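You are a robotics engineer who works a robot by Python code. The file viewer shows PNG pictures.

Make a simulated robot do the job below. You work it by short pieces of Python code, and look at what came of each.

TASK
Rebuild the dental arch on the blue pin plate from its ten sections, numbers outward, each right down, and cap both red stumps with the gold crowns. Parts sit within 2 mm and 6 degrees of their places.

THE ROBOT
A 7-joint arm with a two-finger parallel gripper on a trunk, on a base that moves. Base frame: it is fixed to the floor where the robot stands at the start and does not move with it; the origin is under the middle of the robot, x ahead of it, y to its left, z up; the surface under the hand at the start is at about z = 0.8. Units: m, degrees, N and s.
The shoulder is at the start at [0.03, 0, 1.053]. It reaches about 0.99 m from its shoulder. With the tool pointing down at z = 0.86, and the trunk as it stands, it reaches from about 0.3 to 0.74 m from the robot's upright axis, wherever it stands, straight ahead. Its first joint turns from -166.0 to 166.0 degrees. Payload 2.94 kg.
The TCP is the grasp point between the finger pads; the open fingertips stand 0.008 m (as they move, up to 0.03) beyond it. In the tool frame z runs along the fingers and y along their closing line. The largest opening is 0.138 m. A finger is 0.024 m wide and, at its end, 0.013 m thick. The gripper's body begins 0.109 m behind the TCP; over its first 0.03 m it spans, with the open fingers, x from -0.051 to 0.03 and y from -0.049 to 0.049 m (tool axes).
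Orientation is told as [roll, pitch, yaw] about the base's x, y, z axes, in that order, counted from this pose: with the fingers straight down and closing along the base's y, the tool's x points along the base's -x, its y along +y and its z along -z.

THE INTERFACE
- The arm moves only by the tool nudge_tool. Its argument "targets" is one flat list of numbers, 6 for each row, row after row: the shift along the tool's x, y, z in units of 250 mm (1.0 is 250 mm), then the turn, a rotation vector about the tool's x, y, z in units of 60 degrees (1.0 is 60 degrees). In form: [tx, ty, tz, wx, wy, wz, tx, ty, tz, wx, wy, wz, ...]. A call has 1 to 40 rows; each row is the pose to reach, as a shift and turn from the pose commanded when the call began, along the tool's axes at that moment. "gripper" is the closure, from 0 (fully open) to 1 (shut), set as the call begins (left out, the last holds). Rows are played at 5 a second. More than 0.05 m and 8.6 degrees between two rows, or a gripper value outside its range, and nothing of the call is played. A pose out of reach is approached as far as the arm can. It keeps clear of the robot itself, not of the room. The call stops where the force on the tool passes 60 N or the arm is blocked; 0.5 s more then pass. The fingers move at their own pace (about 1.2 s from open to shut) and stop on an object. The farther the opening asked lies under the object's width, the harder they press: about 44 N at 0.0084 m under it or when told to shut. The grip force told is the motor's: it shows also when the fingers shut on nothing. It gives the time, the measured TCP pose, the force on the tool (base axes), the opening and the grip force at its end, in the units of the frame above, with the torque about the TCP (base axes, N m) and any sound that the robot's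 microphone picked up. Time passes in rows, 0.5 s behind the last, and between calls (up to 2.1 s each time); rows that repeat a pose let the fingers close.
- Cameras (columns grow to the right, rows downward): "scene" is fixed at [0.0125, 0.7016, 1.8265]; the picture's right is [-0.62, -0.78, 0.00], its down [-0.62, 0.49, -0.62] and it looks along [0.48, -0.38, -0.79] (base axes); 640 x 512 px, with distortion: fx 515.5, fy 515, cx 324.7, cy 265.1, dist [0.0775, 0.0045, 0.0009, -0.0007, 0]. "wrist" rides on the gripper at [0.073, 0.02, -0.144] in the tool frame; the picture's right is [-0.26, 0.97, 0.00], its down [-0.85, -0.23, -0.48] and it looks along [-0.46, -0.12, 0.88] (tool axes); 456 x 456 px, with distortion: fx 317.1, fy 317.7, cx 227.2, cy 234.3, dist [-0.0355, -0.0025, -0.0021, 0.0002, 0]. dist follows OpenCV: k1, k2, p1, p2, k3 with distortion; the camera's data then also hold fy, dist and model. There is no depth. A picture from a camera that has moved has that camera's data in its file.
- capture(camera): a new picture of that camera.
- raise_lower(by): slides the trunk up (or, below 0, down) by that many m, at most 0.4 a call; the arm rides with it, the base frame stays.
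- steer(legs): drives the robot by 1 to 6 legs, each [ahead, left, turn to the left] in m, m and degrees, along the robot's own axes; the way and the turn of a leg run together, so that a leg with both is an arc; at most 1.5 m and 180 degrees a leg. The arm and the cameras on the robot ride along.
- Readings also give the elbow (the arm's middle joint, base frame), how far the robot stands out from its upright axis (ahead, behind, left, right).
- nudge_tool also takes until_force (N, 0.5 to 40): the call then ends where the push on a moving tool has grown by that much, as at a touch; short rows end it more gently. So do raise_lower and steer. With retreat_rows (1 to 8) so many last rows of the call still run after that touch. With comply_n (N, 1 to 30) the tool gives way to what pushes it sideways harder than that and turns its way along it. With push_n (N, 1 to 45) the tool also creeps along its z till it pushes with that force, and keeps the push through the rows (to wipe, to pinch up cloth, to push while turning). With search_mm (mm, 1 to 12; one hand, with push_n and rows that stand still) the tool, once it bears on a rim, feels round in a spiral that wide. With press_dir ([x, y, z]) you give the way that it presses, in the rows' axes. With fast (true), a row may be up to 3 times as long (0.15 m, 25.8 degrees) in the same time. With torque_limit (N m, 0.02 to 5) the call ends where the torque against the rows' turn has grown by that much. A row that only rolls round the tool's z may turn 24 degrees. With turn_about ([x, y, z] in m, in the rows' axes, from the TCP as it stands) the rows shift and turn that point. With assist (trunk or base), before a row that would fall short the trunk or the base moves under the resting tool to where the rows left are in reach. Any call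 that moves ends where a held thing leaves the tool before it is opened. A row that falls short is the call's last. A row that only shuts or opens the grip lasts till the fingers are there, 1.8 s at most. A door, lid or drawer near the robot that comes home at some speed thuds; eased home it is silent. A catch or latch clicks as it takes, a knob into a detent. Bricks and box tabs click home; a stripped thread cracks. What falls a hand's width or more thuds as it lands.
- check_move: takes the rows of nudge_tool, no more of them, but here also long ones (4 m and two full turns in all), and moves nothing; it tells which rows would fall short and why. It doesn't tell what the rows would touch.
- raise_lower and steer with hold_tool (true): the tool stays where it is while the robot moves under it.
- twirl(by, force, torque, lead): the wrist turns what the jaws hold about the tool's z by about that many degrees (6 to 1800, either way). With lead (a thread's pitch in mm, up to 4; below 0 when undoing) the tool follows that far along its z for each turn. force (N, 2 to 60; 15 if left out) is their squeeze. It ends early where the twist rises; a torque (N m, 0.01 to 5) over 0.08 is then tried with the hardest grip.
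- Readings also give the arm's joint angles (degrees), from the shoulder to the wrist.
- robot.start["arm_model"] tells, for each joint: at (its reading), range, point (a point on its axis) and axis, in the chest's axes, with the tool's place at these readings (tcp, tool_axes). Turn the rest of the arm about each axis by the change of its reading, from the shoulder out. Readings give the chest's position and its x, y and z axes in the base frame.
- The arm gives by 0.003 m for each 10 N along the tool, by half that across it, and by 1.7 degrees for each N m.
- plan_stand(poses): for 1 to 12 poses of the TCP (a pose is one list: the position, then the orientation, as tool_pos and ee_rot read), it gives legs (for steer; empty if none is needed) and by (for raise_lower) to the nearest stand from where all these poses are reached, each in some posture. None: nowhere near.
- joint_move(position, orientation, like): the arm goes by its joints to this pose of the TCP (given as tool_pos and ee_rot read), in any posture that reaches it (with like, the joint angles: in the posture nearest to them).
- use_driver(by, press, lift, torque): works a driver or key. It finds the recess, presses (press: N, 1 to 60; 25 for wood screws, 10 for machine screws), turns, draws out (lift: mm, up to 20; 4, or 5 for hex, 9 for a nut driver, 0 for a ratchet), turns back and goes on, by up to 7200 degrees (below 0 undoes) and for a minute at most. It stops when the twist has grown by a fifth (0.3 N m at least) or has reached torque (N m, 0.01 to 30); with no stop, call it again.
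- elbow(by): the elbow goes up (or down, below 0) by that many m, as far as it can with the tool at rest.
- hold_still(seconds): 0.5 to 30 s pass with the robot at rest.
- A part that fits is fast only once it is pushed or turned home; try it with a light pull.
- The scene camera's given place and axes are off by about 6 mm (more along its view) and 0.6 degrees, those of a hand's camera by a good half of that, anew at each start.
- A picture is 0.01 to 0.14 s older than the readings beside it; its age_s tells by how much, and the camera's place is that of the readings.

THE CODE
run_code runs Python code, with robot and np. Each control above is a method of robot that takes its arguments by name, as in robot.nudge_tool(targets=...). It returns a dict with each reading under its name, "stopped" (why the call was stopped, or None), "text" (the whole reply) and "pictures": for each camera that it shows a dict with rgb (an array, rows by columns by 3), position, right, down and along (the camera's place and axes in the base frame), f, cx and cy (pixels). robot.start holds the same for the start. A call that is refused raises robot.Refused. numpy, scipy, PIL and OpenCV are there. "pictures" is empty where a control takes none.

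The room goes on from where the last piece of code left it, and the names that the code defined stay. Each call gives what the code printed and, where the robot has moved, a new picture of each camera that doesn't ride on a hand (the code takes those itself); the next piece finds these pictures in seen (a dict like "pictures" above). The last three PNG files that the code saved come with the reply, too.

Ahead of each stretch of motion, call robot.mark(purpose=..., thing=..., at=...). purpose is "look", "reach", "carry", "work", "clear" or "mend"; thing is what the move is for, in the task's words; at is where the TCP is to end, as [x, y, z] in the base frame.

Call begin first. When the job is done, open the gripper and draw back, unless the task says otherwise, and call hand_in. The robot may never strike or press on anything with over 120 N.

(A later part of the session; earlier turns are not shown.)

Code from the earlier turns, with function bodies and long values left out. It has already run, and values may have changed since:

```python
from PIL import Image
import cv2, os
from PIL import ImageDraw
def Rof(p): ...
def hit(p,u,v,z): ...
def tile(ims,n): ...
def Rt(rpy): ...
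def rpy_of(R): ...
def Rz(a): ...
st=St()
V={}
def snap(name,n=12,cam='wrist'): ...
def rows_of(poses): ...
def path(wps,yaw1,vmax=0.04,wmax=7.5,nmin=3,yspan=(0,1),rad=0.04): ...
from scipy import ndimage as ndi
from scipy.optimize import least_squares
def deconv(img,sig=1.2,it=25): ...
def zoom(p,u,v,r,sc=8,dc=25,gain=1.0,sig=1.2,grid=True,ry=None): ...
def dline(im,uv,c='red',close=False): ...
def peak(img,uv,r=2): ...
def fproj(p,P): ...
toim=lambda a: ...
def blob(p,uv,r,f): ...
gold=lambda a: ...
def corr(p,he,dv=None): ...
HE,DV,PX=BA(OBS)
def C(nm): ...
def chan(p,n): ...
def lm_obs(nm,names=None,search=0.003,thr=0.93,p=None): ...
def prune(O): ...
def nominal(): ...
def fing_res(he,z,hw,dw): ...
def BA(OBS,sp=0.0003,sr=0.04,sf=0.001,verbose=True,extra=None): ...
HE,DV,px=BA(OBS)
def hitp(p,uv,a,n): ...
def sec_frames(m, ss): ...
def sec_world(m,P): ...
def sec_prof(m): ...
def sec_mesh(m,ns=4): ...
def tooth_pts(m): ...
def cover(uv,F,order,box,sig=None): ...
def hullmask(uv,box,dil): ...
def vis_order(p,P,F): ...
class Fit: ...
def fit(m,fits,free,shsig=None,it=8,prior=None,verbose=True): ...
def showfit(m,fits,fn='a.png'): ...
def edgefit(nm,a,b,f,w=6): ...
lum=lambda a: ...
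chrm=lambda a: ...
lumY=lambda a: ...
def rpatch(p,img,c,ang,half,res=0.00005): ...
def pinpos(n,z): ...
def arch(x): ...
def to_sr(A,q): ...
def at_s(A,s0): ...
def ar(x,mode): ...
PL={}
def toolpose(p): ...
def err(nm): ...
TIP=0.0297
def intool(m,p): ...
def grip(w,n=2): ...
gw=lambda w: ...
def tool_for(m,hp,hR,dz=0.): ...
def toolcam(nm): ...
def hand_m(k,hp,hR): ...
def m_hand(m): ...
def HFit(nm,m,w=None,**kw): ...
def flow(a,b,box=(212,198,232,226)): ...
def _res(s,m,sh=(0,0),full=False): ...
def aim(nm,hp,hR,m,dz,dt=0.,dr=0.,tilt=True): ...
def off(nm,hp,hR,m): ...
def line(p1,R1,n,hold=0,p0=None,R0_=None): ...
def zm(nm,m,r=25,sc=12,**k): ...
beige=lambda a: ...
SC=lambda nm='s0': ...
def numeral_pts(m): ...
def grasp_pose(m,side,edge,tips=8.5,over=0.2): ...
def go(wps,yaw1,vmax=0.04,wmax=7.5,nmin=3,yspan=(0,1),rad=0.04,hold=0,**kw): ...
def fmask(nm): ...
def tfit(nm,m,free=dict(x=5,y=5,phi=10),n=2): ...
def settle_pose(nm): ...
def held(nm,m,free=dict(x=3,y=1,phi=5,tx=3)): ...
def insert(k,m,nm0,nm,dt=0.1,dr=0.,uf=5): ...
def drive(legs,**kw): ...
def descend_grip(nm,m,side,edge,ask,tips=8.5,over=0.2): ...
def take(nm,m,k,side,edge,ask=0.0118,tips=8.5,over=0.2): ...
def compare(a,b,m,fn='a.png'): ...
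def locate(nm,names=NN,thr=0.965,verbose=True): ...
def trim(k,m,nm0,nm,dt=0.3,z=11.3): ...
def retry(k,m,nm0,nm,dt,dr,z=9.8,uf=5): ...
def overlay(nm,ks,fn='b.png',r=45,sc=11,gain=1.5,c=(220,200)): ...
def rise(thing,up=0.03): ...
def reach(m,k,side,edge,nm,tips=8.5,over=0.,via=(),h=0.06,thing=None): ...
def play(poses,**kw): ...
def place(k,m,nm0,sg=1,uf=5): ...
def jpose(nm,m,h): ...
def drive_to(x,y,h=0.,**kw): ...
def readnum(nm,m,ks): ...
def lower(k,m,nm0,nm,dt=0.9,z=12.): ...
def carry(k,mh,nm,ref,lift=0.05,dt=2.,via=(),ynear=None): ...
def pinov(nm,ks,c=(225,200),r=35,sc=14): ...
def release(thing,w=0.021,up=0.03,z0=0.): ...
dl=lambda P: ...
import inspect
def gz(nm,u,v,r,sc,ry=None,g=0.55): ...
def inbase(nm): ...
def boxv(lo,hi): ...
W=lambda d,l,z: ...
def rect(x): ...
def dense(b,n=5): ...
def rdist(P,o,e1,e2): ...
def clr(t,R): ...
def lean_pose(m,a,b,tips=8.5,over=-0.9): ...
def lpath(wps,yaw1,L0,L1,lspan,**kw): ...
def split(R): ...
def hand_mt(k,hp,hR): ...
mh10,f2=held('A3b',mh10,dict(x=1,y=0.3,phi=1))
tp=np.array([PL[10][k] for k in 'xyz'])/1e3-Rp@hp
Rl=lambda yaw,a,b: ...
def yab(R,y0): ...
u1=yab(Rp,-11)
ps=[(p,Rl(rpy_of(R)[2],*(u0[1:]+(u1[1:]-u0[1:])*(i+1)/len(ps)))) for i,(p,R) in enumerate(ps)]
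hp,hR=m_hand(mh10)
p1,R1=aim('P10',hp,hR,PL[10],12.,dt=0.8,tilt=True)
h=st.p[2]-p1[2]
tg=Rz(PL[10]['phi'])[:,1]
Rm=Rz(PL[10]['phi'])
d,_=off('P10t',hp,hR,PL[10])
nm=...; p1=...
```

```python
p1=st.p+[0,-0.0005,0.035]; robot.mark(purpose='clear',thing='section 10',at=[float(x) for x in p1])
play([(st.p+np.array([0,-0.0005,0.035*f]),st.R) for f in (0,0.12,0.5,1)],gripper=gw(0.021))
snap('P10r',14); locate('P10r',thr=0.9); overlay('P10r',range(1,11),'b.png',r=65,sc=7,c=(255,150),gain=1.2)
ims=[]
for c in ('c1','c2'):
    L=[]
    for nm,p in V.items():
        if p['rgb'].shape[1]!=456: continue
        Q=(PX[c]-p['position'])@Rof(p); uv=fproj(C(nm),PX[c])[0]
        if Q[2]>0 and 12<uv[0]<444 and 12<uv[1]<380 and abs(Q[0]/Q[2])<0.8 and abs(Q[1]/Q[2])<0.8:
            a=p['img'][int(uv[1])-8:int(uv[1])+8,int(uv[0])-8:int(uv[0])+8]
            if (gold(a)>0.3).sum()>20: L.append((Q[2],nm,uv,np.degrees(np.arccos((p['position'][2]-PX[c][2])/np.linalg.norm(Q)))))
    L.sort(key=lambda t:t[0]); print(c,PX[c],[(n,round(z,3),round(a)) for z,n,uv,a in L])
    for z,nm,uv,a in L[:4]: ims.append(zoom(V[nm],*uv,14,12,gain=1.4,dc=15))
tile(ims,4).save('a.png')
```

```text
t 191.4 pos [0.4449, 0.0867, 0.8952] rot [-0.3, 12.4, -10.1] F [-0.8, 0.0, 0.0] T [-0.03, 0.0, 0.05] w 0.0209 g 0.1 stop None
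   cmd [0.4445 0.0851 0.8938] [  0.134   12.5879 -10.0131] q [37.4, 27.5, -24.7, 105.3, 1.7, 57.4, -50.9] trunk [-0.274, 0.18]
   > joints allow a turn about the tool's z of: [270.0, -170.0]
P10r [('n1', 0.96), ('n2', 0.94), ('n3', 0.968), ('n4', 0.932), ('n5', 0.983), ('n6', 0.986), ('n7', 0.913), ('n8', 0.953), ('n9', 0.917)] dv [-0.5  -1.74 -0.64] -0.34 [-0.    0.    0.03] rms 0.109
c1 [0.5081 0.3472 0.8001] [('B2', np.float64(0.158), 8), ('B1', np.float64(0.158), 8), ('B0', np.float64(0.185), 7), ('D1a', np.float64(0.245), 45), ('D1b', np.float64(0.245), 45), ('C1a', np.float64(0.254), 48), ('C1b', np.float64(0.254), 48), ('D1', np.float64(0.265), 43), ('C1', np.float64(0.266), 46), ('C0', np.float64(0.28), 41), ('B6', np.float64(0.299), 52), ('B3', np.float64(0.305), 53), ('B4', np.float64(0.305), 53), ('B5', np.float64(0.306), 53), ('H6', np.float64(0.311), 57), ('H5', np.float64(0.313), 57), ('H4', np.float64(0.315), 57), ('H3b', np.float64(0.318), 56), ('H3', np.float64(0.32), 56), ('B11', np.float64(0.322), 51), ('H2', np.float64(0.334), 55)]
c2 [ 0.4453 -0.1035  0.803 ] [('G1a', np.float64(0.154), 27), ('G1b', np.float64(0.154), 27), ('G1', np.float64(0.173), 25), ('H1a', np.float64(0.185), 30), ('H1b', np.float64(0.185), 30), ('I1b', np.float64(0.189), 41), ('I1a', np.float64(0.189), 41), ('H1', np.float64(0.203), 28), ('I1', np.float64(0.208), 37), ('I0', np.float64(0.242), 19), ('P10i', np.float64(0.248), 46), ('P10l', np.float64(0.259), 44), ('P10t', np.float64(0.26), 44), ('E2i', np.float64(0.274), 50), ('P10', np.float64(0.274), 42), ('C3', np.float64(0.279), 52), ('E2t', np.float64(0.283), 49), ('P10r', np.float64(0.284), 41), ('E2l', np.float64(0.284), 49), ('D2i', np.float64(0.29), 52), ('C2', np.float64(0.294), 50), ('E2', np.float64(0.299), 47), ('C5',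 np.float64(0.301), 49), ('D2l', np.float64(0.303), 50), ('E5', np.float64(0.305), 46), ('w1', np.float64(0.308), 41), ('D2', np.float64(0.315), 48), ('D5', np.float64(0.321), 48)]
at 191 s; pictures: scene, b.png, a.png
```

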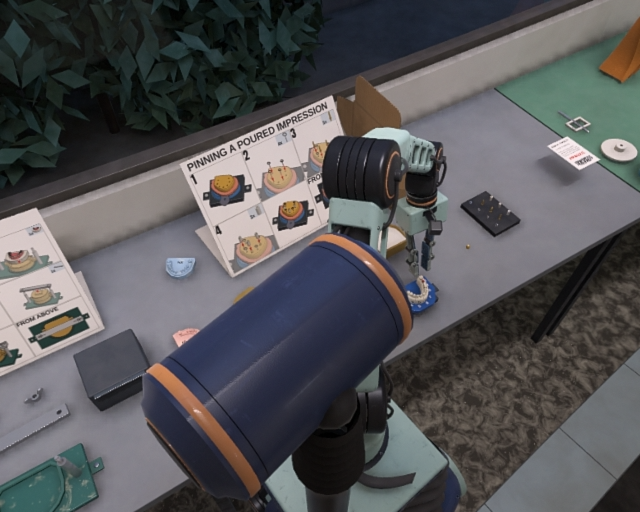

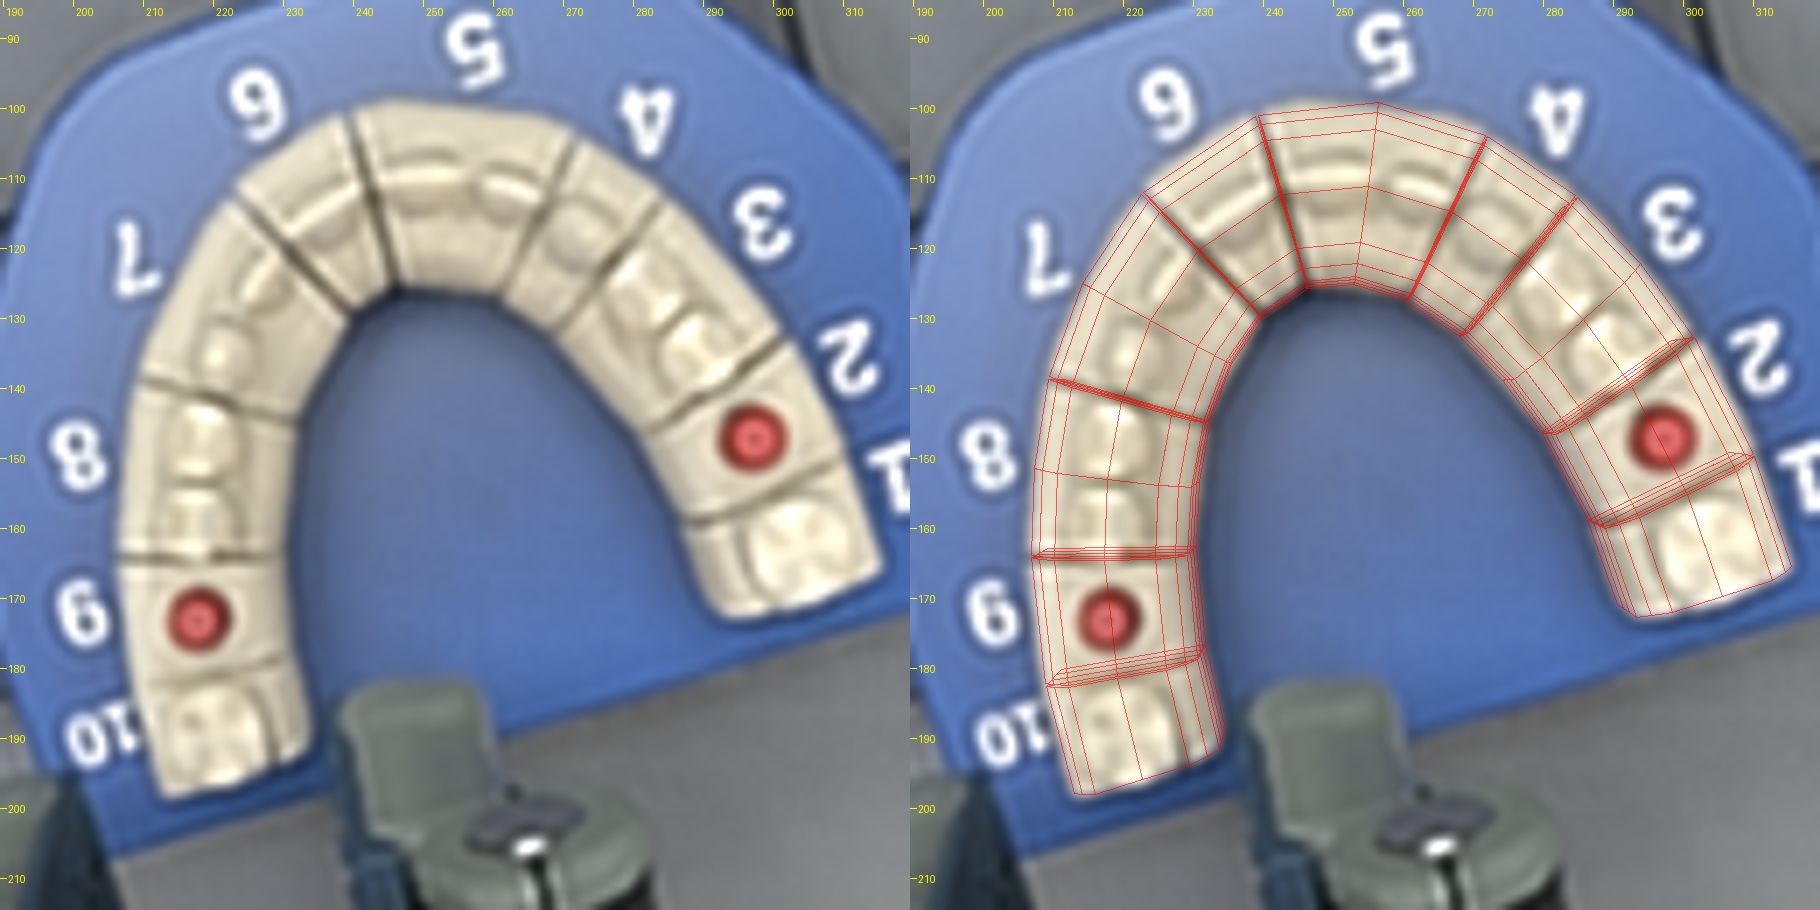

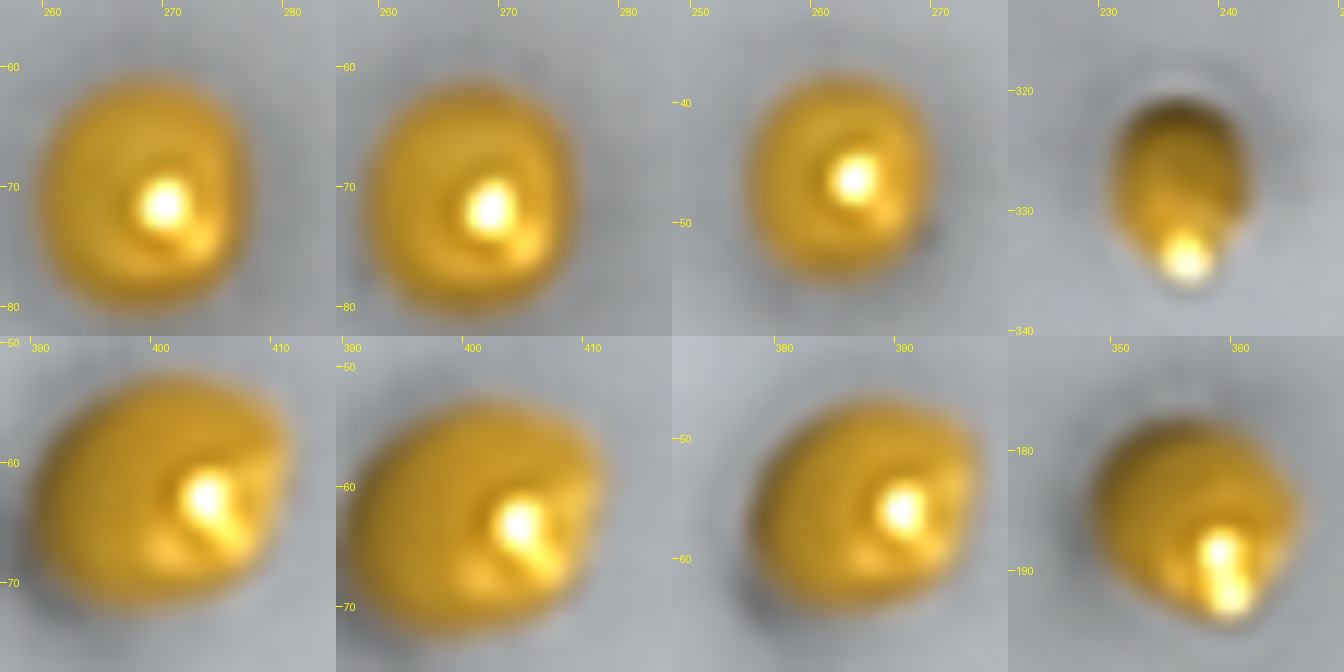

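```python
def virt(nm,X,half=0.008,res=0.00006,dc=20,img=None):
    q=C(nm); d=X-q['position']; d/=np.linalg.norm(d); r=np.cross(d,[0,0,1.]); r/=np.linalg.norm(r); u=np.cross(r,d)
    n=int(2*half/res); g=(np.arange(n)-n/2+.5)*res; Yg,Xg=np.meshgrid(-g,g,indexing='ij')
    uv=fproj(q,X+Xg.reshape(-1,1)*r+Yg.reshape(-1,1)*u).reshape(n,n,2).astype(np.float32)
    if img is None: img=deconv(q['img'],1.2,dc) if dc else q['img']
    return cv2.remap(img,uv[...,0],uv[...,1],cv2.INTER_CUBIC),np.degrees(np.arccos(-d[2])),np.degrees(np.arctan2(d[1],d[0]))
def cblob(nm,X,r=14,z=0.8022):
    q=C(nm); uv=fproj(q,X)[0]
    for i in range(2): uv=blob(q,uv,r,gold)
    return hit(q,*uv,z),uv
for c,names,fn in [('c1',['B2','B0','D1a','C1a','D1','C1','C0','B6','H6','D10'],'a.png'),('c2',['G1a','G1','H1a','I1b','H1','I1','I0','P10i','E2i','C3'],'b.png')]:
    ims=[]
    for nm in names:
        try:
            X,uv=cblob(nm,PX[c]); a,el,az=virt(nm,X); im=toim(a*1.4); ImageDraw.Draw(im).text((3,3),f'{nm} tilt {el:.0f} az {az:.0f}',fill='blue'); ims.append(im); print(c,nm,X.round(4))
        except Exception as e: print(nm,e)
    tile(ims,5).save(fn)
```

```text
c1 B2 [0.5071 0.346  0.8022]
c1 B0 [0.5081 0.347  0.8022]
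c1 D1a [0.5073 0.3479 0.8022]
c1 C1a [0.5056 0.3477 0.8022]
c1 D1 [0.5087 0.3479 0.8022]
c1 C1 [0.5058 0.3468 0.8022]
c1 C0 [0.5071 0.3469 0.8022]
c1 B6 [0.5071 0.3468 0.8022]
c1 H6 [0.507  0.3456 0.8022]
D10 index 0 is out of bounds for axis 0 with size 0
c2 G1a [ 0.4452 -0.1043  0.8022]
c2 G1 [ 0.4443 -0.1028  0.8022]
c2 H1a [ 0.4445 -0.1027  0.8022]
c2 I1b [ 0.4452 -0.1049  0.8022]
c2 H1 [ 0.4452 -0.1028  0.8022]
c2 I1 [ 0.4448 -0.1048  0.8022]
c2 I0 [ 0.4447 -0.104   0.8022]
c2 P10i [ 0.4457 -0.1027  0.8022]
c2 E2i [ 0.4455 -0.1035  0.8022]
C3 operands could not be broadcast together with shapes (29,28) (29,29)
at 191 s; pictures: a.png, b.png
```

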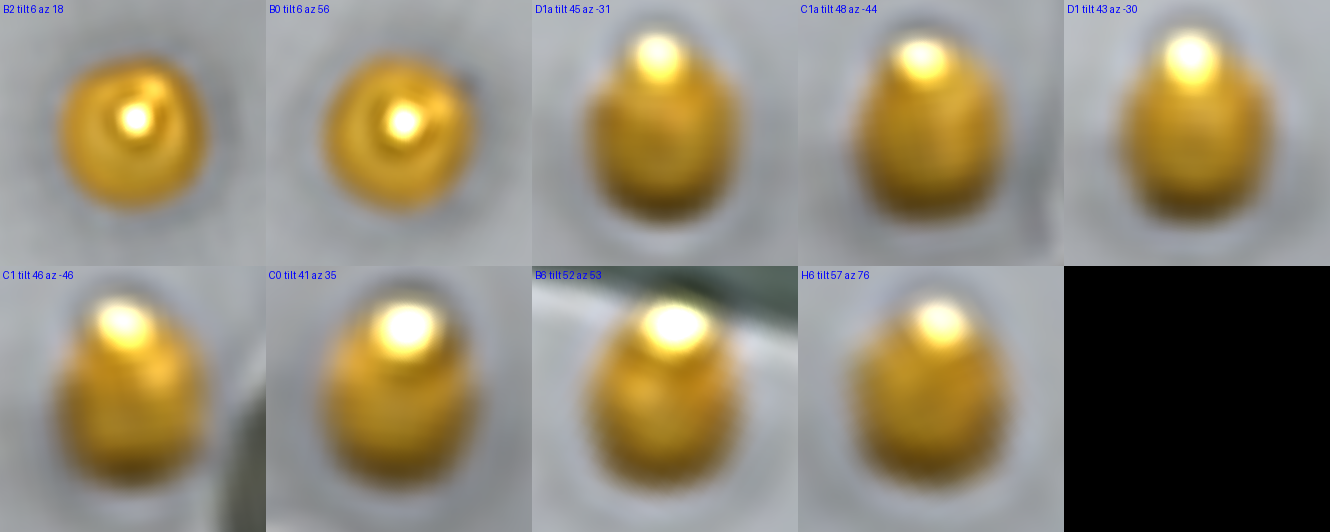

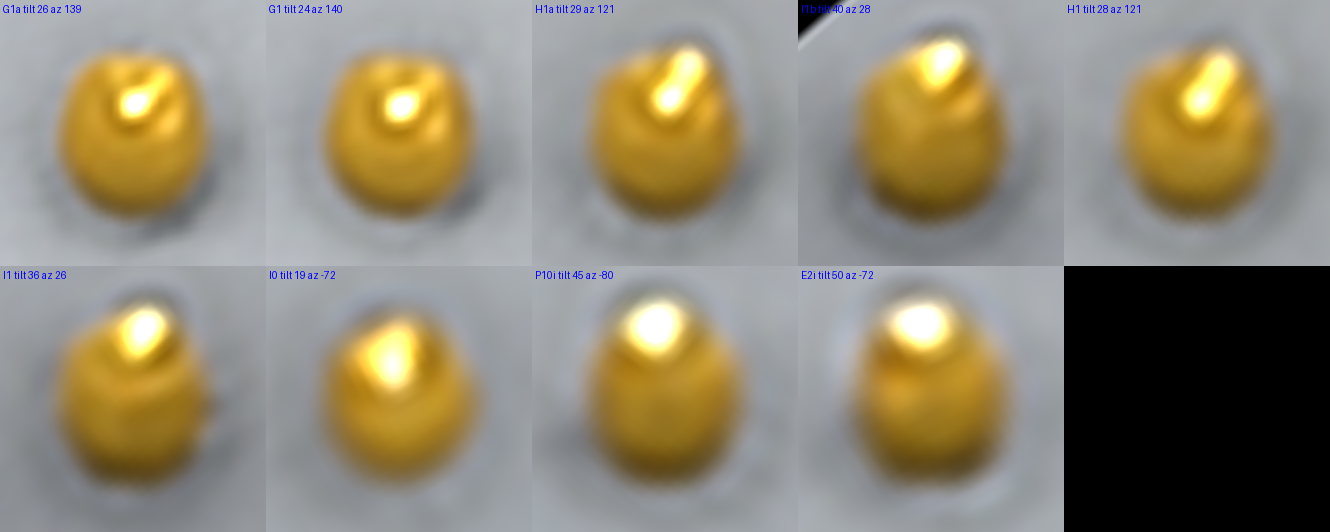

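```python
from scipy.spatial import ConvexHull
_t=np.linspace(0,2*np.pi,48,endpoint=False); _i=np.arange(300); _z=1-(_i+.5)/300*1.4; _sp=np.c_[np.sqrt(1-_z**2)*np.cos(_i*2.39996),np.sqrt(1-_z**2)*np.sin(_i*2.39996),_z]
def crown_pts(s,psi):
    r0,r1,r2,r3,zt,rc,zc_,rs=s
    P=[np.c_[r*np.cos(_t),r*np.sin(_t),np.full(48,z)] for r,z in [(r0,0),(r1,2.5),(r2,5),(r3,6.5),(1.0,zt)]]
    for k in range(4):
        a=np.radians(psi+45+90*k); P.append(_sp*rs+[rc*np.cos(a),rc*np.sin(a),zc_])
    return np.vstack(P)/1e3
class CF:
    def __init__(s,q,uv,r=15,masks=()):
        s.q=q; u,v=np.round(uv).astype(int); u0,u1=max(u-r,0),min(u+r+1,456); s.I=q['img'][v-r:v+r+1,u0:u1].astype(float)
        s.yy,s.xx=np.mgrid[v-r:v+r+1,u0:u1]; s.B=s.I[...,2]
        bg=np.median(np.r_[s.I[0],s.I[-1],s.I[:,0],s.I[:,-1]],axis=0)
        s.ok=~ndi.binary_dilation(s.I[...,0]>max(1.45*bg[0],175),iterations=1); s.band=None
        for m in masks: s.ok&=s.sd(m)>1.5
    def sd(s,uv):
        E=ConvexHull(uv).equations; return (s.xx[...,None]*E[:,0]+s.yy[...,None]*E[:,1]+E[:,2]).max(-1)
    def res(s,P):
        d=s.sd(fproj(s.q,P)); A=ndi.gaussian_filter(np.clip(0.5-d,0,1),1.15)
        if s.band is None: s.band=(d>-2.2)&(d<3.2)&s.ok
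        k=s.band; x=(s.xx-s.xx.mean())[k]/10; y=(s.yy-s.yy.mean())[k]/10; a=A[k]
        D=np.c_[a,(1-a),(1-a)*x,(1-a)*y]; I=(s.B[k]/128)**2.2*58
        s.r=D@np.linalg.lstsq(D,I,rcond=None)[0]-I; return s.r
CV={'c1':['B2','B1','B0','D1a','C1a','D1','C1','C0','H6'],'c2':['G1a','G1b','G1','H1a','I1b','H1','I1','I0','P10i','P10l']}
FS=[]
for c in CV:
    for nm in CV[c]:
        X,uv=cblob(nm,PX[c]); FS.append((c,nm,CF(C(nm),uv),np.r_[X[:2],.7982]))
s0=np.array([4.1,4.4,4.4,3.9,8.2,2.4,7.2,1.5]); sd0=np.array([.5,.5,.5,.5,1,.5,1,.4])
def rr(x):
    return np.r_[np.concatenate([f.res(X+np.r_[x[10+2*i:12+2*i],0]/1e3+crown_pts(x[:8],x[8] if c=='c1' else x[9]))/3 for i,(c,nm,f,X) in enumerate(FS)]),(x[:8]-s0)/sd0*2]
best=[]
for p1_,p2_ in [(20,45),(65,0)]:
    s=least_squares(rr,np.r_[s0,p1_,p2_,np.zeros(2*len(FS))],x_scale=np.r_[np.ones(8),20,20,np.ones(2*len(FS))],loss='soft_l1',max_nfev=12); best.append(s); print(s.cost,s.x[:10].round(2))
s=min(best,key=lambda s:s.cost); CS=s.x[:8]; PSI={'c1':s.x[8],'c2':s.x[9]}
ims=[]
for i,(c,nm,f,X) in enumerate(FS):
    Xc=X+np.r_[s.x[10+2*i:12+2*i],0]/1e3; cs=[least_squares(lambda d:f.res(Xc+np.r_[d,0]/1e3+crown_pts(CS,p)),[0,0],max_nfev=4).cost for p in range(0,90,10)]
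    z=np.sum(-np.array(cs)*np.exp(4j*np.radians(np.arange(0,90,10)))); print(c,nm,Xc.round(4),round(np.degrees(np.angle(z))/4%90),round(abs(z)/min(cs),2))
    uv=fproj(f.q,Xc+crown_pts(CS,PSI[c])); im=zoom(V[nm],*uv.mean(0),14,9,gain=1.4,dc=10,grid=False); dline(im,uv[ConvexHull(uv).vertices],'blue',True); ims.append(im)
tile(ims,5).save('a.png')
```

```text
1134.710114067887 [ 4.84  4.86  4.22  3.64  8.2   1.97  4.63  2.7  27.97 48.22]
1215.2848865629348 [ 4.84  4.85  4.51  3.74  8.2   2.    6.66  1.36 56.5  -5.89]
c1 B2 [0.5073 0.3459 0.7982] 31 0.65
c1 B1 [0.5071 0.3456 0.7982] 33 0.4
c1 B0 [0.5082 0.347  0.7982] 8 0.05
c1 D1a [0.5081 0.3475 0.7982] 26 1.07
c1 C1a [0.5061 0.3473 0.7982] 34 0.62
c1 D1 [0.5093 0.3477 0.7982] 34 0.66
c1 C1 [0.5065 0.3464 0.7982] 26 0.19
c1 C0 [0.5077 0.3473 0.7982] 6 0.23
c1 H6 [0.5072 0.3466 0.7982] 39 0.97
c2 G1a [ 0.4449 -0.1039  0.7982] 46 2.25
c2 G1b [ 0.4462 -0.1034  0.7982] 47 2.48
c2 G1 [ 0.4439 -0.1025  0.7982] 49 1.94
c2 H1a [ 0.4443 -0.1022  0.7982] 49 2.84
c2 I1b [ 0.4458 -0.1047  0.7982] 55 0.67
c2 H1 [ 0.445  -0.1022  0.7982] 55 1.48
c2 I1 [ 0.4454 -0.1046  0.7982] 53 2.07
c2 I0 [ 0.445  -0.1045  0.7982] 44 0.97
c2 P10i [ 0.446  -0.1036  0.7982] 66 0.71
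c2 P10l [ 0.4461 -0.1043  0.7982] 71 0.79
at 191 s; pictures: a.png
```

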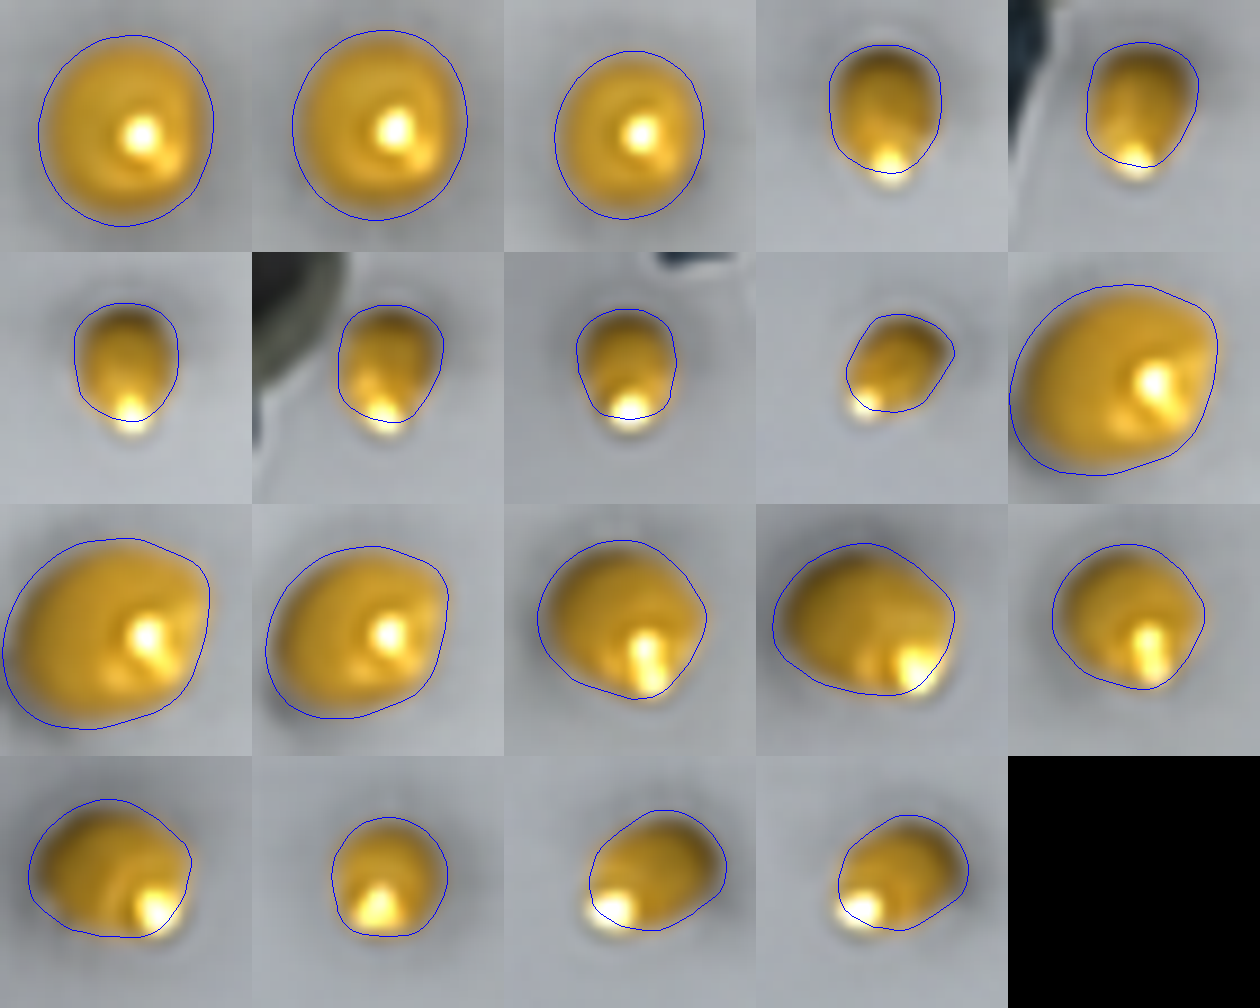

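```python
def _res(s,P):
    d=s.sd(fproj(s.q,P)); A=ndi.gaussian_filter(np.clip(0.5-d,0,1),1.15)
    if s.band is None: s.band=(d>-2.2)&(d<3.2)&s.ok
    k=s.band; x=(s.xx-s.xx.mean())[k]/10; y=(s.yy-s.yy.mean())[k]/10; a=A[k]
    D=np.c_[a,(1-a),(1-a)*x,(1-a)*y]; I=s.B[k]
    s.r=D@np.linalg.lstsq(D,I,rcond=None)[0]-I; return s.r
CF.res=_res
for c,nm,f,X in FS: f.band=None
s0=np.array([4.3,4.45,4.1,3.4,7.6,2.2,6.3,1.5])
s=least_squares(rr,np.r_[s0,30,48,best[0].x[10:]],x_scale=np.r_[np.ones(8),20,20,np.ones(2*len(FS))],loss='soft_l1',max_nfev=15); print(s.cost,s.x[:10].round(2))
CS=s.x[:8]; PSI={'c1':s.x[8],'c2':s.x[9]}; ims=[]
for i,(c,nm,f,X) in enumerate(FS):
    Xc=X+np.r_[s.x[10+2*i:12+2*i],0]/1e3
    uv=fproj(f.q,Xc+crown_pts(CS,PSI[c])); im=zoom(V[nm],*uv.mean(0),14,9,gain=1.4,dc=10,grid=False); dline(im,uv[ConvexHull(uv).vertices],'blue',True); ims.append(im)
tile(ims[::2],5).save('a.png')
red=lambda a:(a[...,0]-a[...,1])/(a.sum(-1))
def stump_pts(r0,r1,h): return np.vstack([np.c_[r*np.cos(_t),r*np.sin(_t),np.full(48,z)] for r,z in [(r0,0),(r1,h)]])/1e3
SP={k:np.array([PL[k]['x'],PL[k]['y'],PL[k]['z']+18.4])/1e3 for k in (2,9)}
names=[n for n in list(V)[::-1] if n in DV and V[n]['rgb'].shape[1]==456][:26]; ims=[]; SF={2:[],9:[]}
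for k in (9,2):
    for nm in names:
        q=C(nm); uv=fproj(q,SP[k]+[0,0,.002])[0]
        if np.linalg.norm(q['position']-SP[k])>0.26 or not(20<uv[0]<436 and 20<uv[1]<380): continue
        if red(q['img'][int(uv[1])-2:int(uv[1])+3,int(uv[0])-3:int(uv[0])+4]).min()<0.1: continue
        f=CF(q,uv,13); f.ok[:]=True; f.B=f.I[...,1]; SF[k].append((nm,f))
    print(k,[n for n,f in SF[k]])
    s=least_squares(lambda x:np.concatenate([f.res(SP[k]+np.r_[x[:2],0]/1e3+stump_pts(*x[2:])) for n,f in SF[k]])/3,[0,0,2.8,2,5],loss='soft_l1'); print(s.x.round(2)); SF[k,'x']=s.x
    for nm,f in SF[k][::max(1,len(SF[k])//5)][:5]:
        uv=fproj(f.q,SP[k]+np.r_[s.x[:2],0]/1e3+stump_pts(*s.x[2:])); im=zoom(V[nm],*uv.mean(0),20,7,gain=1.3,dc=15,grid=False); dline(im,uv[ConvexHull(uv).vertices],'blue',True); ims.append(im)
tile(ims,5).save('b.png')
```

```text
2315.5139352662445 [ 4.34  4.55  3.91  3.33  7.6   1.94  4.54  2.48 29.79 48.22]
9 ['P10i', 'I5', 'I2i', 'I2l', 'I2', 'G6', 'G5', 'G4', 'G3', 'G2', 'E5', 'E2i']
[0.   0.32 2.93 2.52 4.13]
2 ['P10r', 'P10i', 'P10t', 'P10l', 'P10', 'I5', 'I2i', 'I2l', 'I2', 'G6', 'G5']
[-0.1  -0.04  3.07  2.6   4.41]
at 191 s; pictures: a.png, b.png
```

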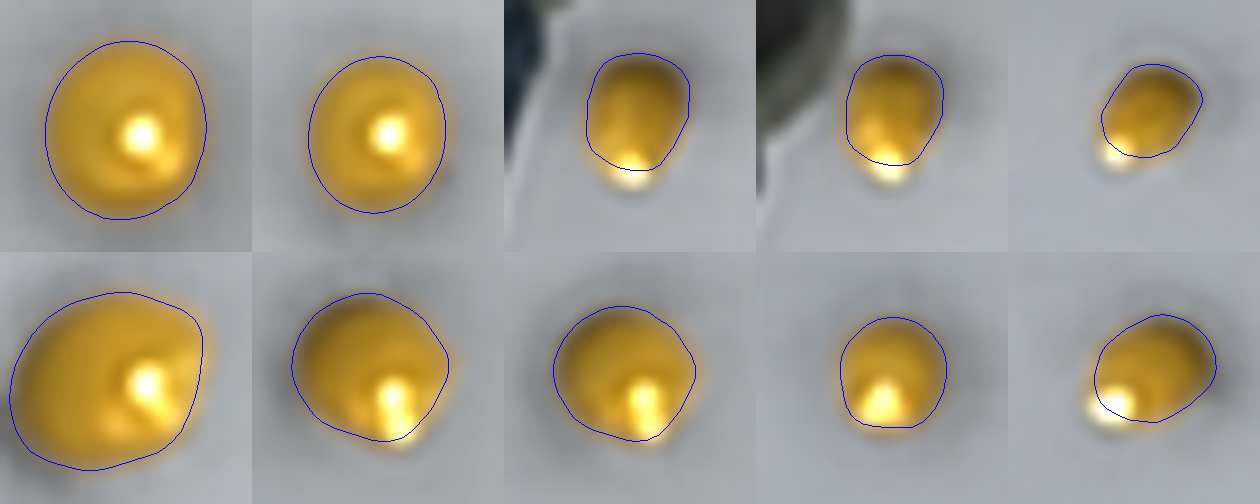

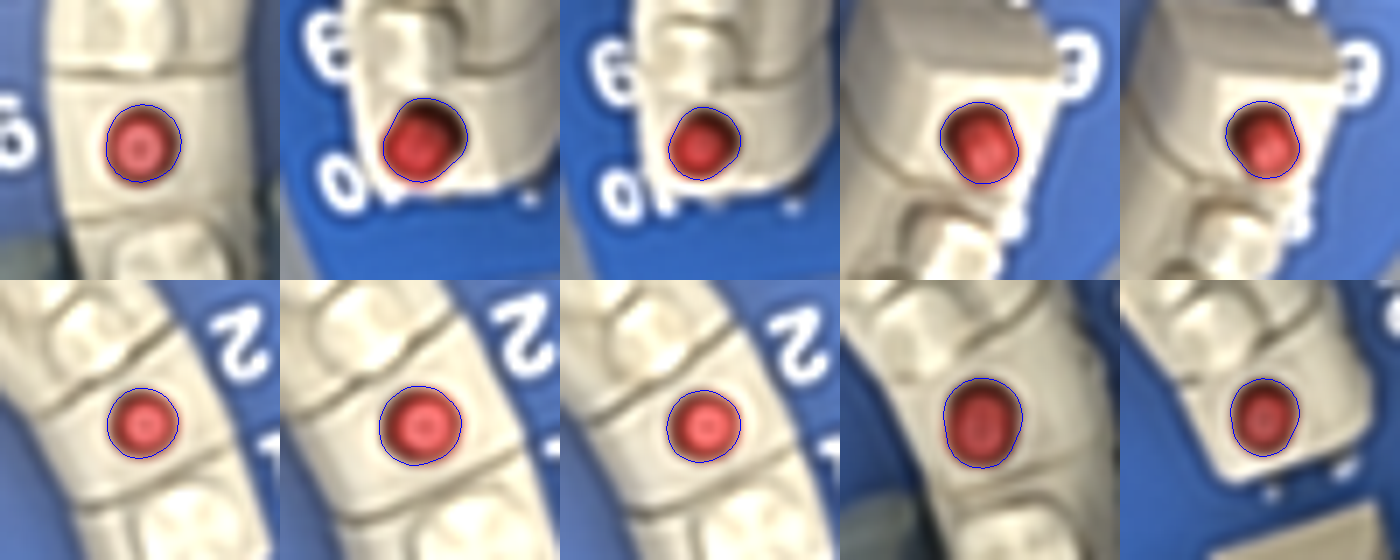

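```python
SP[9]=SP[9]+[0,0.0003,0]; SP[2]=SP[2]+[-0.0001,0,0]
CB=15.; CS[4]=7.0
def crown_tool(X,yaw,b=CB,inset=3.7,hc=0.9):
    R=Rl(yaw,0,b); xh=Rt([0,0,yaw])[:,0]; corner=X-xh*inset/1e3+[0,0,hc/1e3]
    return corner-R@[-0.012,-0.00055,TIP],R
def cfit(nm,X,psi,scan=True,fn='a.png'):
    q=C(nm); Xb,uv=cblob(nm,X+[0,0,0.0035],r=13,z=X[2]+0.0035); X=np.r_[Xb[:2],X[2]]
    for i in range(2):
        f=CF(q,uv,16,masks=fmask(nm)); s=least_squares(lambda d:np.r_[f.res(X+np.r_[d[:2],0]/1e3+crown_pts(CS,psi+d[2]*10))/3,d[2]*2],[0,0,0],loss='soft_l1'); X=X+np.r_[s.x[:2],0]/1e3
    print(nm,'crown',X.round(4),'cusps',round(psi+s.x[2]*10,1),'rms',f.r.std().round(1))
    P=fproj(q,X+crown_pts(CS,psi)); ims=[zoom(V[nm],*uv,30,10,gain=1.6,dc=15) for i in (0,1)]; dline(ims[1],P[ConvexHull(P).vertices],'blue',True)
    t,R=toolpose(q); w=V[nm]['rd']['gripper_width']/2
    for sg in (-1,1): dline(ims[1],fproj(q,t+np.array([[x,sg*w-0.00055,TIP-z] for x,z in [(-.012,.02),(-.012,0),(.012,0),(.012,.02)]])@R.T),'red')
    tile(ims,2).save(fn); return X
YP={9:PL[9]['phi']-4+90-360,2:PL[2]['phi']+4-90}; YG={'c2':PSI['c2']-4-90,'c1':PSI['c1']+4}; print(YP,YG)
X2=np.array([0.4457,-0.1037,0.7982]); g,R=crown_tool(X2,YG['c2'])
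def lgo(wps,yaw,b,hold=1,check=False,**kw):
    u0=yab(st.R,st.yaw); st.yaw=u0[0]; pk={k:kw.pop(k) for k in ('vmax','wmax','yspan','rad') if k in kw}
    ps=path(wps,yaw,**pk); n=len(ps); ps=[(p,Rl(rpy_of(R)[2],*(u0[1:]+(np.array([0,b])-u0[1:])*min(1,(i+1)/(n-1))))) for i,(p,R) in enumerate(ps)]; ps+=ps[-1:]*hold
    c=robot.check_move(targets=rows_of(ps))['text']; print(n,c)
    if check: return ps
    assert c.startswith('every')
    r=play(ps,**kw); st.yaw=yaw; return r
robot.mark(purpose='reach',thing='gold crown',at=[float(x) for x in g])
lgo([g+[0,0.01,0.06],g+[0,0,0.016]],YG['c2'],CB,rad=0.04,yspan=(0,0.9),hold=2)
snap('K1',14); settle_pose('K1'); X2=cfit('K1',X2,PSI['c2']); print(err('K1')); toim(V['K1']['img']).resize((912,912),Image.BICUBIC).save('w.png')
```

```text
{9: np.float64(-23.3530483900866), 2: np.float64(10.029021047454947)} {'c2': np.float64(-45.78168493522711), 'c1': np.float64(33.79183071482466)}
9 every row is in reach
t 193.9 pos [0.4454, -0.1036, 0.8472] rot [0.2, 14.9, -45.9] F [0.0, 0.1, 0.4] T [-0.01, 0.01, -0.03] w 0.0209 g 0.1 stop None
   cmd [ 0.446  -0.1032  0.8469] [ -0.      15.     -45.7817] q [58.4, 63.6, -25.9, 48.1, 16.5, 85.3, -30.5] trunk [-0.274, 0.18]
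   > mean force: [0.25, -0.14, 0.0]
   > joints allow a turn about the tool's z of: [220.0, -150.0]
K1 crown [ 0.4456 -0.1042  0.7982] cusps 38.7 rms 2.0
(array([-0.0003, -0.0004,  0.0005]), array([ 0.0867, -0.2515, -0.1921]))
at 194 s; pictures: scene, a.png, w.png
```

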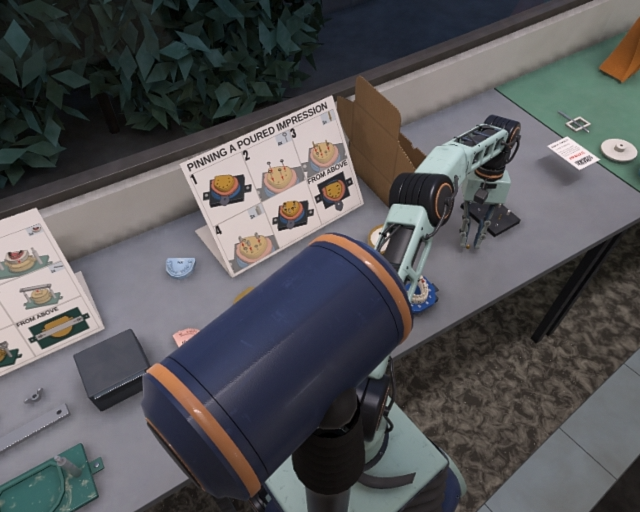

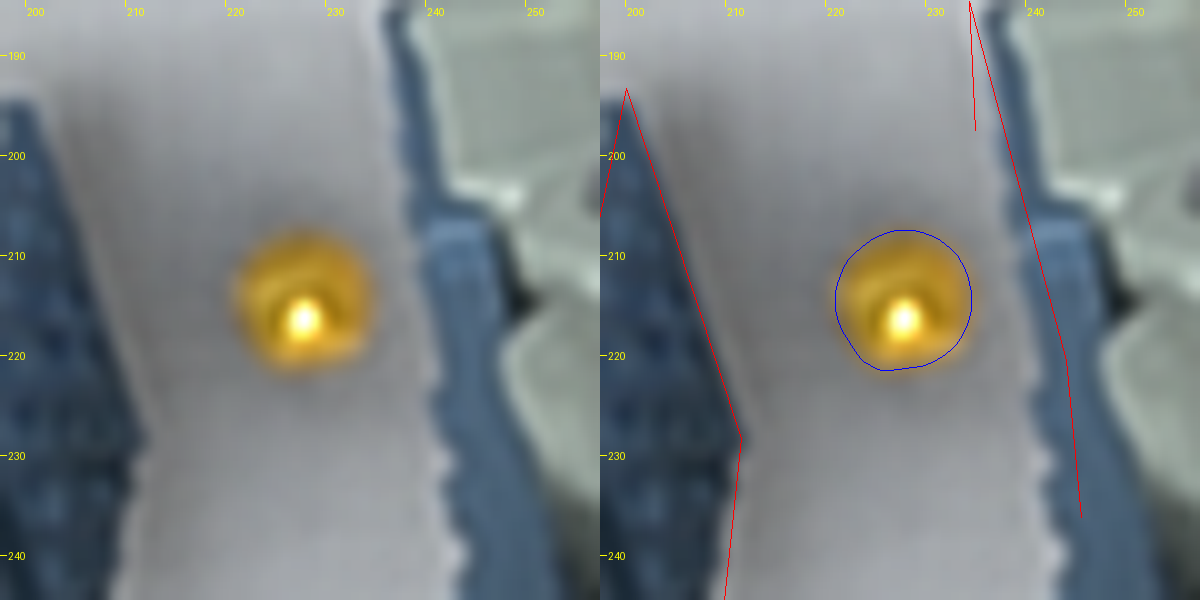

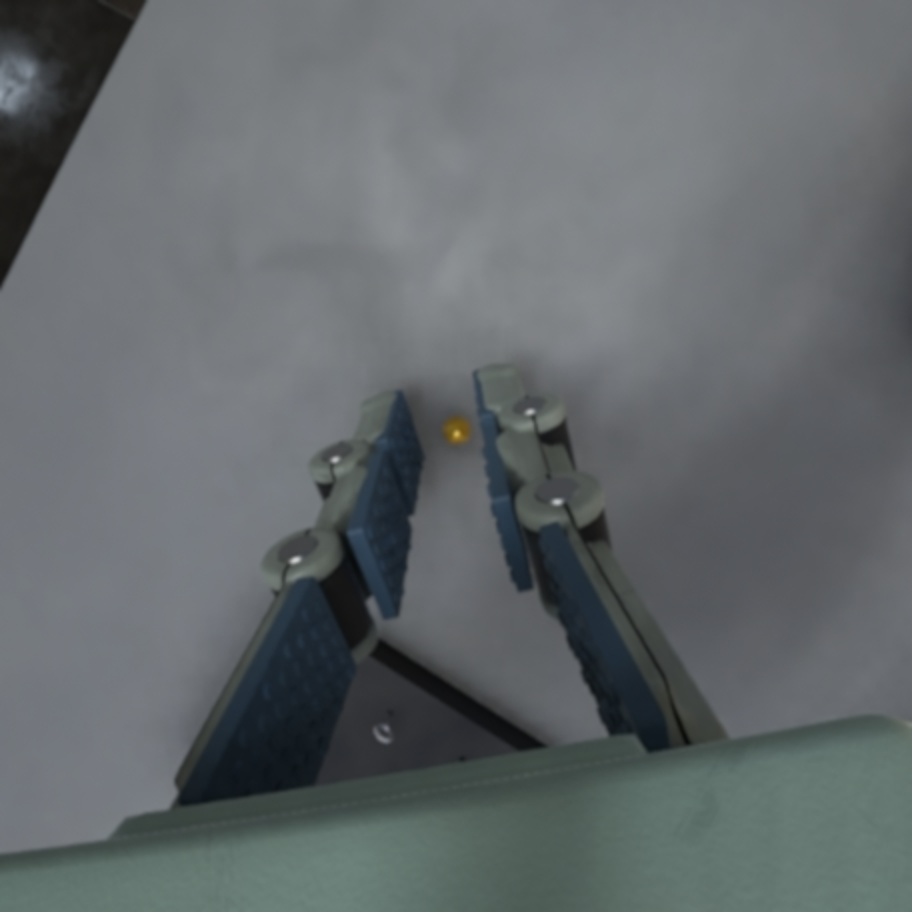

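```python
def crown_tool(X,yaw,b=CB,inset=4.0,hc=0.9):
    R=Rl(yaw,0,b); xh=Rt([0,0,yaw])[:,0]; corner=X-xh*inset/1e3+[0,0,hc/1e3]
    return corner-R@[-0.012,-0.0002,TIP],R
def crel(nm,X):
    t,R=toolpose(C(nm)); corner=t+R@[-0.012,-0.0002,TIP]; Ru=Rt([0,0,yab(R,st.yaw)[0]]); d=Ru.T@(X-corner)*1e3; print(nm,'inset, side, corner height',d.round(2)); return d,R.T@(X-t),R
def ctake(nm,X,c):
    g,R=crown_tool(X,YG[c]); g=g-err(nm)[0]; h=st.p[2]-g[2]; robot.mark(purpose='reach',thing='gold crown',at=[float(x) for x in g])
    play([(g+[0,0,h*f],R) for f in (0.72,0.44,0.18,0.04,0)],until_force=4); st.yaw=YG[c]
    snap(nm+'a',14); settle_pose(nm+'a'); X=cfit(nm+'a',X,PSI[c]); return X,*crel(nm+'a',X)
YG['c2']=-47.
X2,d,chp,cR=ctake('K1',X2,'c2')
```

```text
t 195.4 pos [0.4476, -0.105, 0.8311] rot [0.2, 14.9, -46.9] F [0.2, 0.0, -0.1] T [0.0, -0.04, -0.01] w 0.0209 g 0.1 stop None
   cmd [ 0.4461 -0.1037  0.8304] [  0.  15. -47.] q [58.6, 64.9, -25.7, 48.0, 17.0, 84.1, -29.5] trunk [-0.274, 0.18]
   > joints allow a turn about the tool's z of: [210.0, -160.0]
K1a crown [ 0.4455 -0.1044  0.7982] cusps 24.8 rms 3.8
K1a inset, side, corner height [ 4.89 -0.76  1.32]
at 195 s; pictures: scene, a.png
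```

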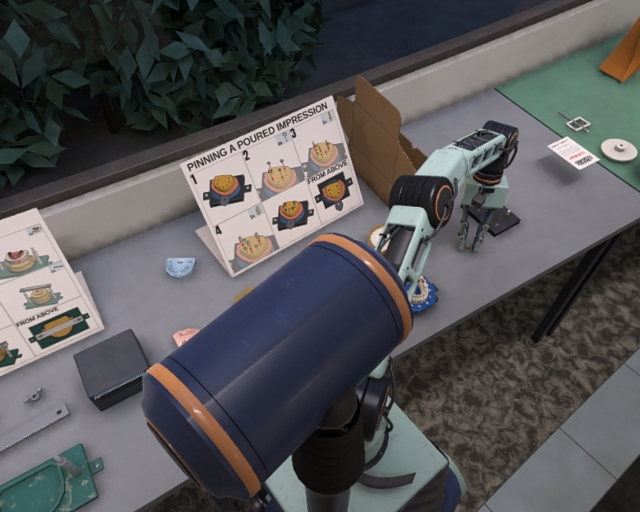

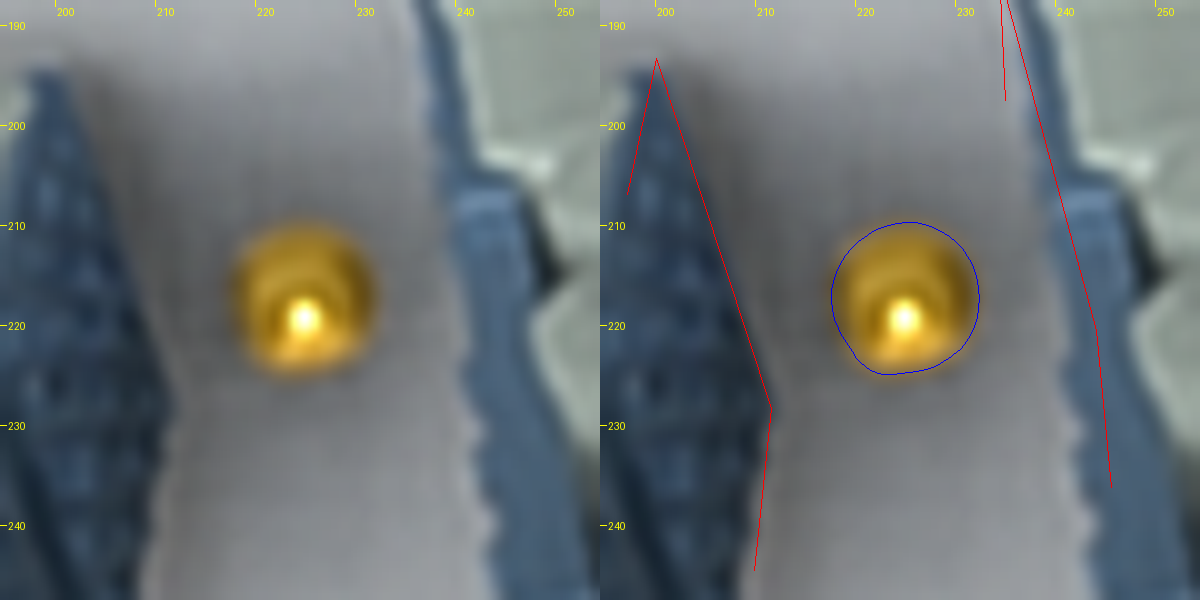

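```python
grip(0.0058,1); snap('K1b',14)
def cheld(nm,chp,cR,psi,fn='a.png',ref=None):
    ims=[]
    for n in ([ref] if ref else [])+[nm]:
        q=C(n); t,R=toolpose(q); P=fproj(q,t+(chp+crown_pts(CS,psi)@cR)@R.T)
        for ov in (0,1):
            im=zoom(V[n],222,212,22,12,gain=1.8,dc=15); ims.append(im)
            if ov: dline(im,P[ConvexHull(P).vertices],'cyan',True)
    tile(ims,2).save(fn)
chp[1]=-0.0002; cheld('K1b',chp,cR,PSI['c2'],ref='K1a'); print(chp*1e3)
```

```text
t 196.6 pos [0.4476, -0.105, 0.831] rot [0.2, 14.9, -46.9] F [1.1, -0.2, -0.7] T [0.01, 0.0, 0.02] w 0.0094 g 23.1 stop None
   cmd [ 0.4461 -0.1037  0.8304] [  0.  15. -47.] q [58.6, 65.0, -25.7, 48.0, 17.0, 84.1, -29.5] trunk [-0.274, 0.18]
   > mean force: [0.08, 0.32, 0.1]
   > joints allow a turn about the tool's z of: [210.0, -160.0]
[-7.6122 -0.2    32.2252]
at 197 s; pictures: scene, a.png
```

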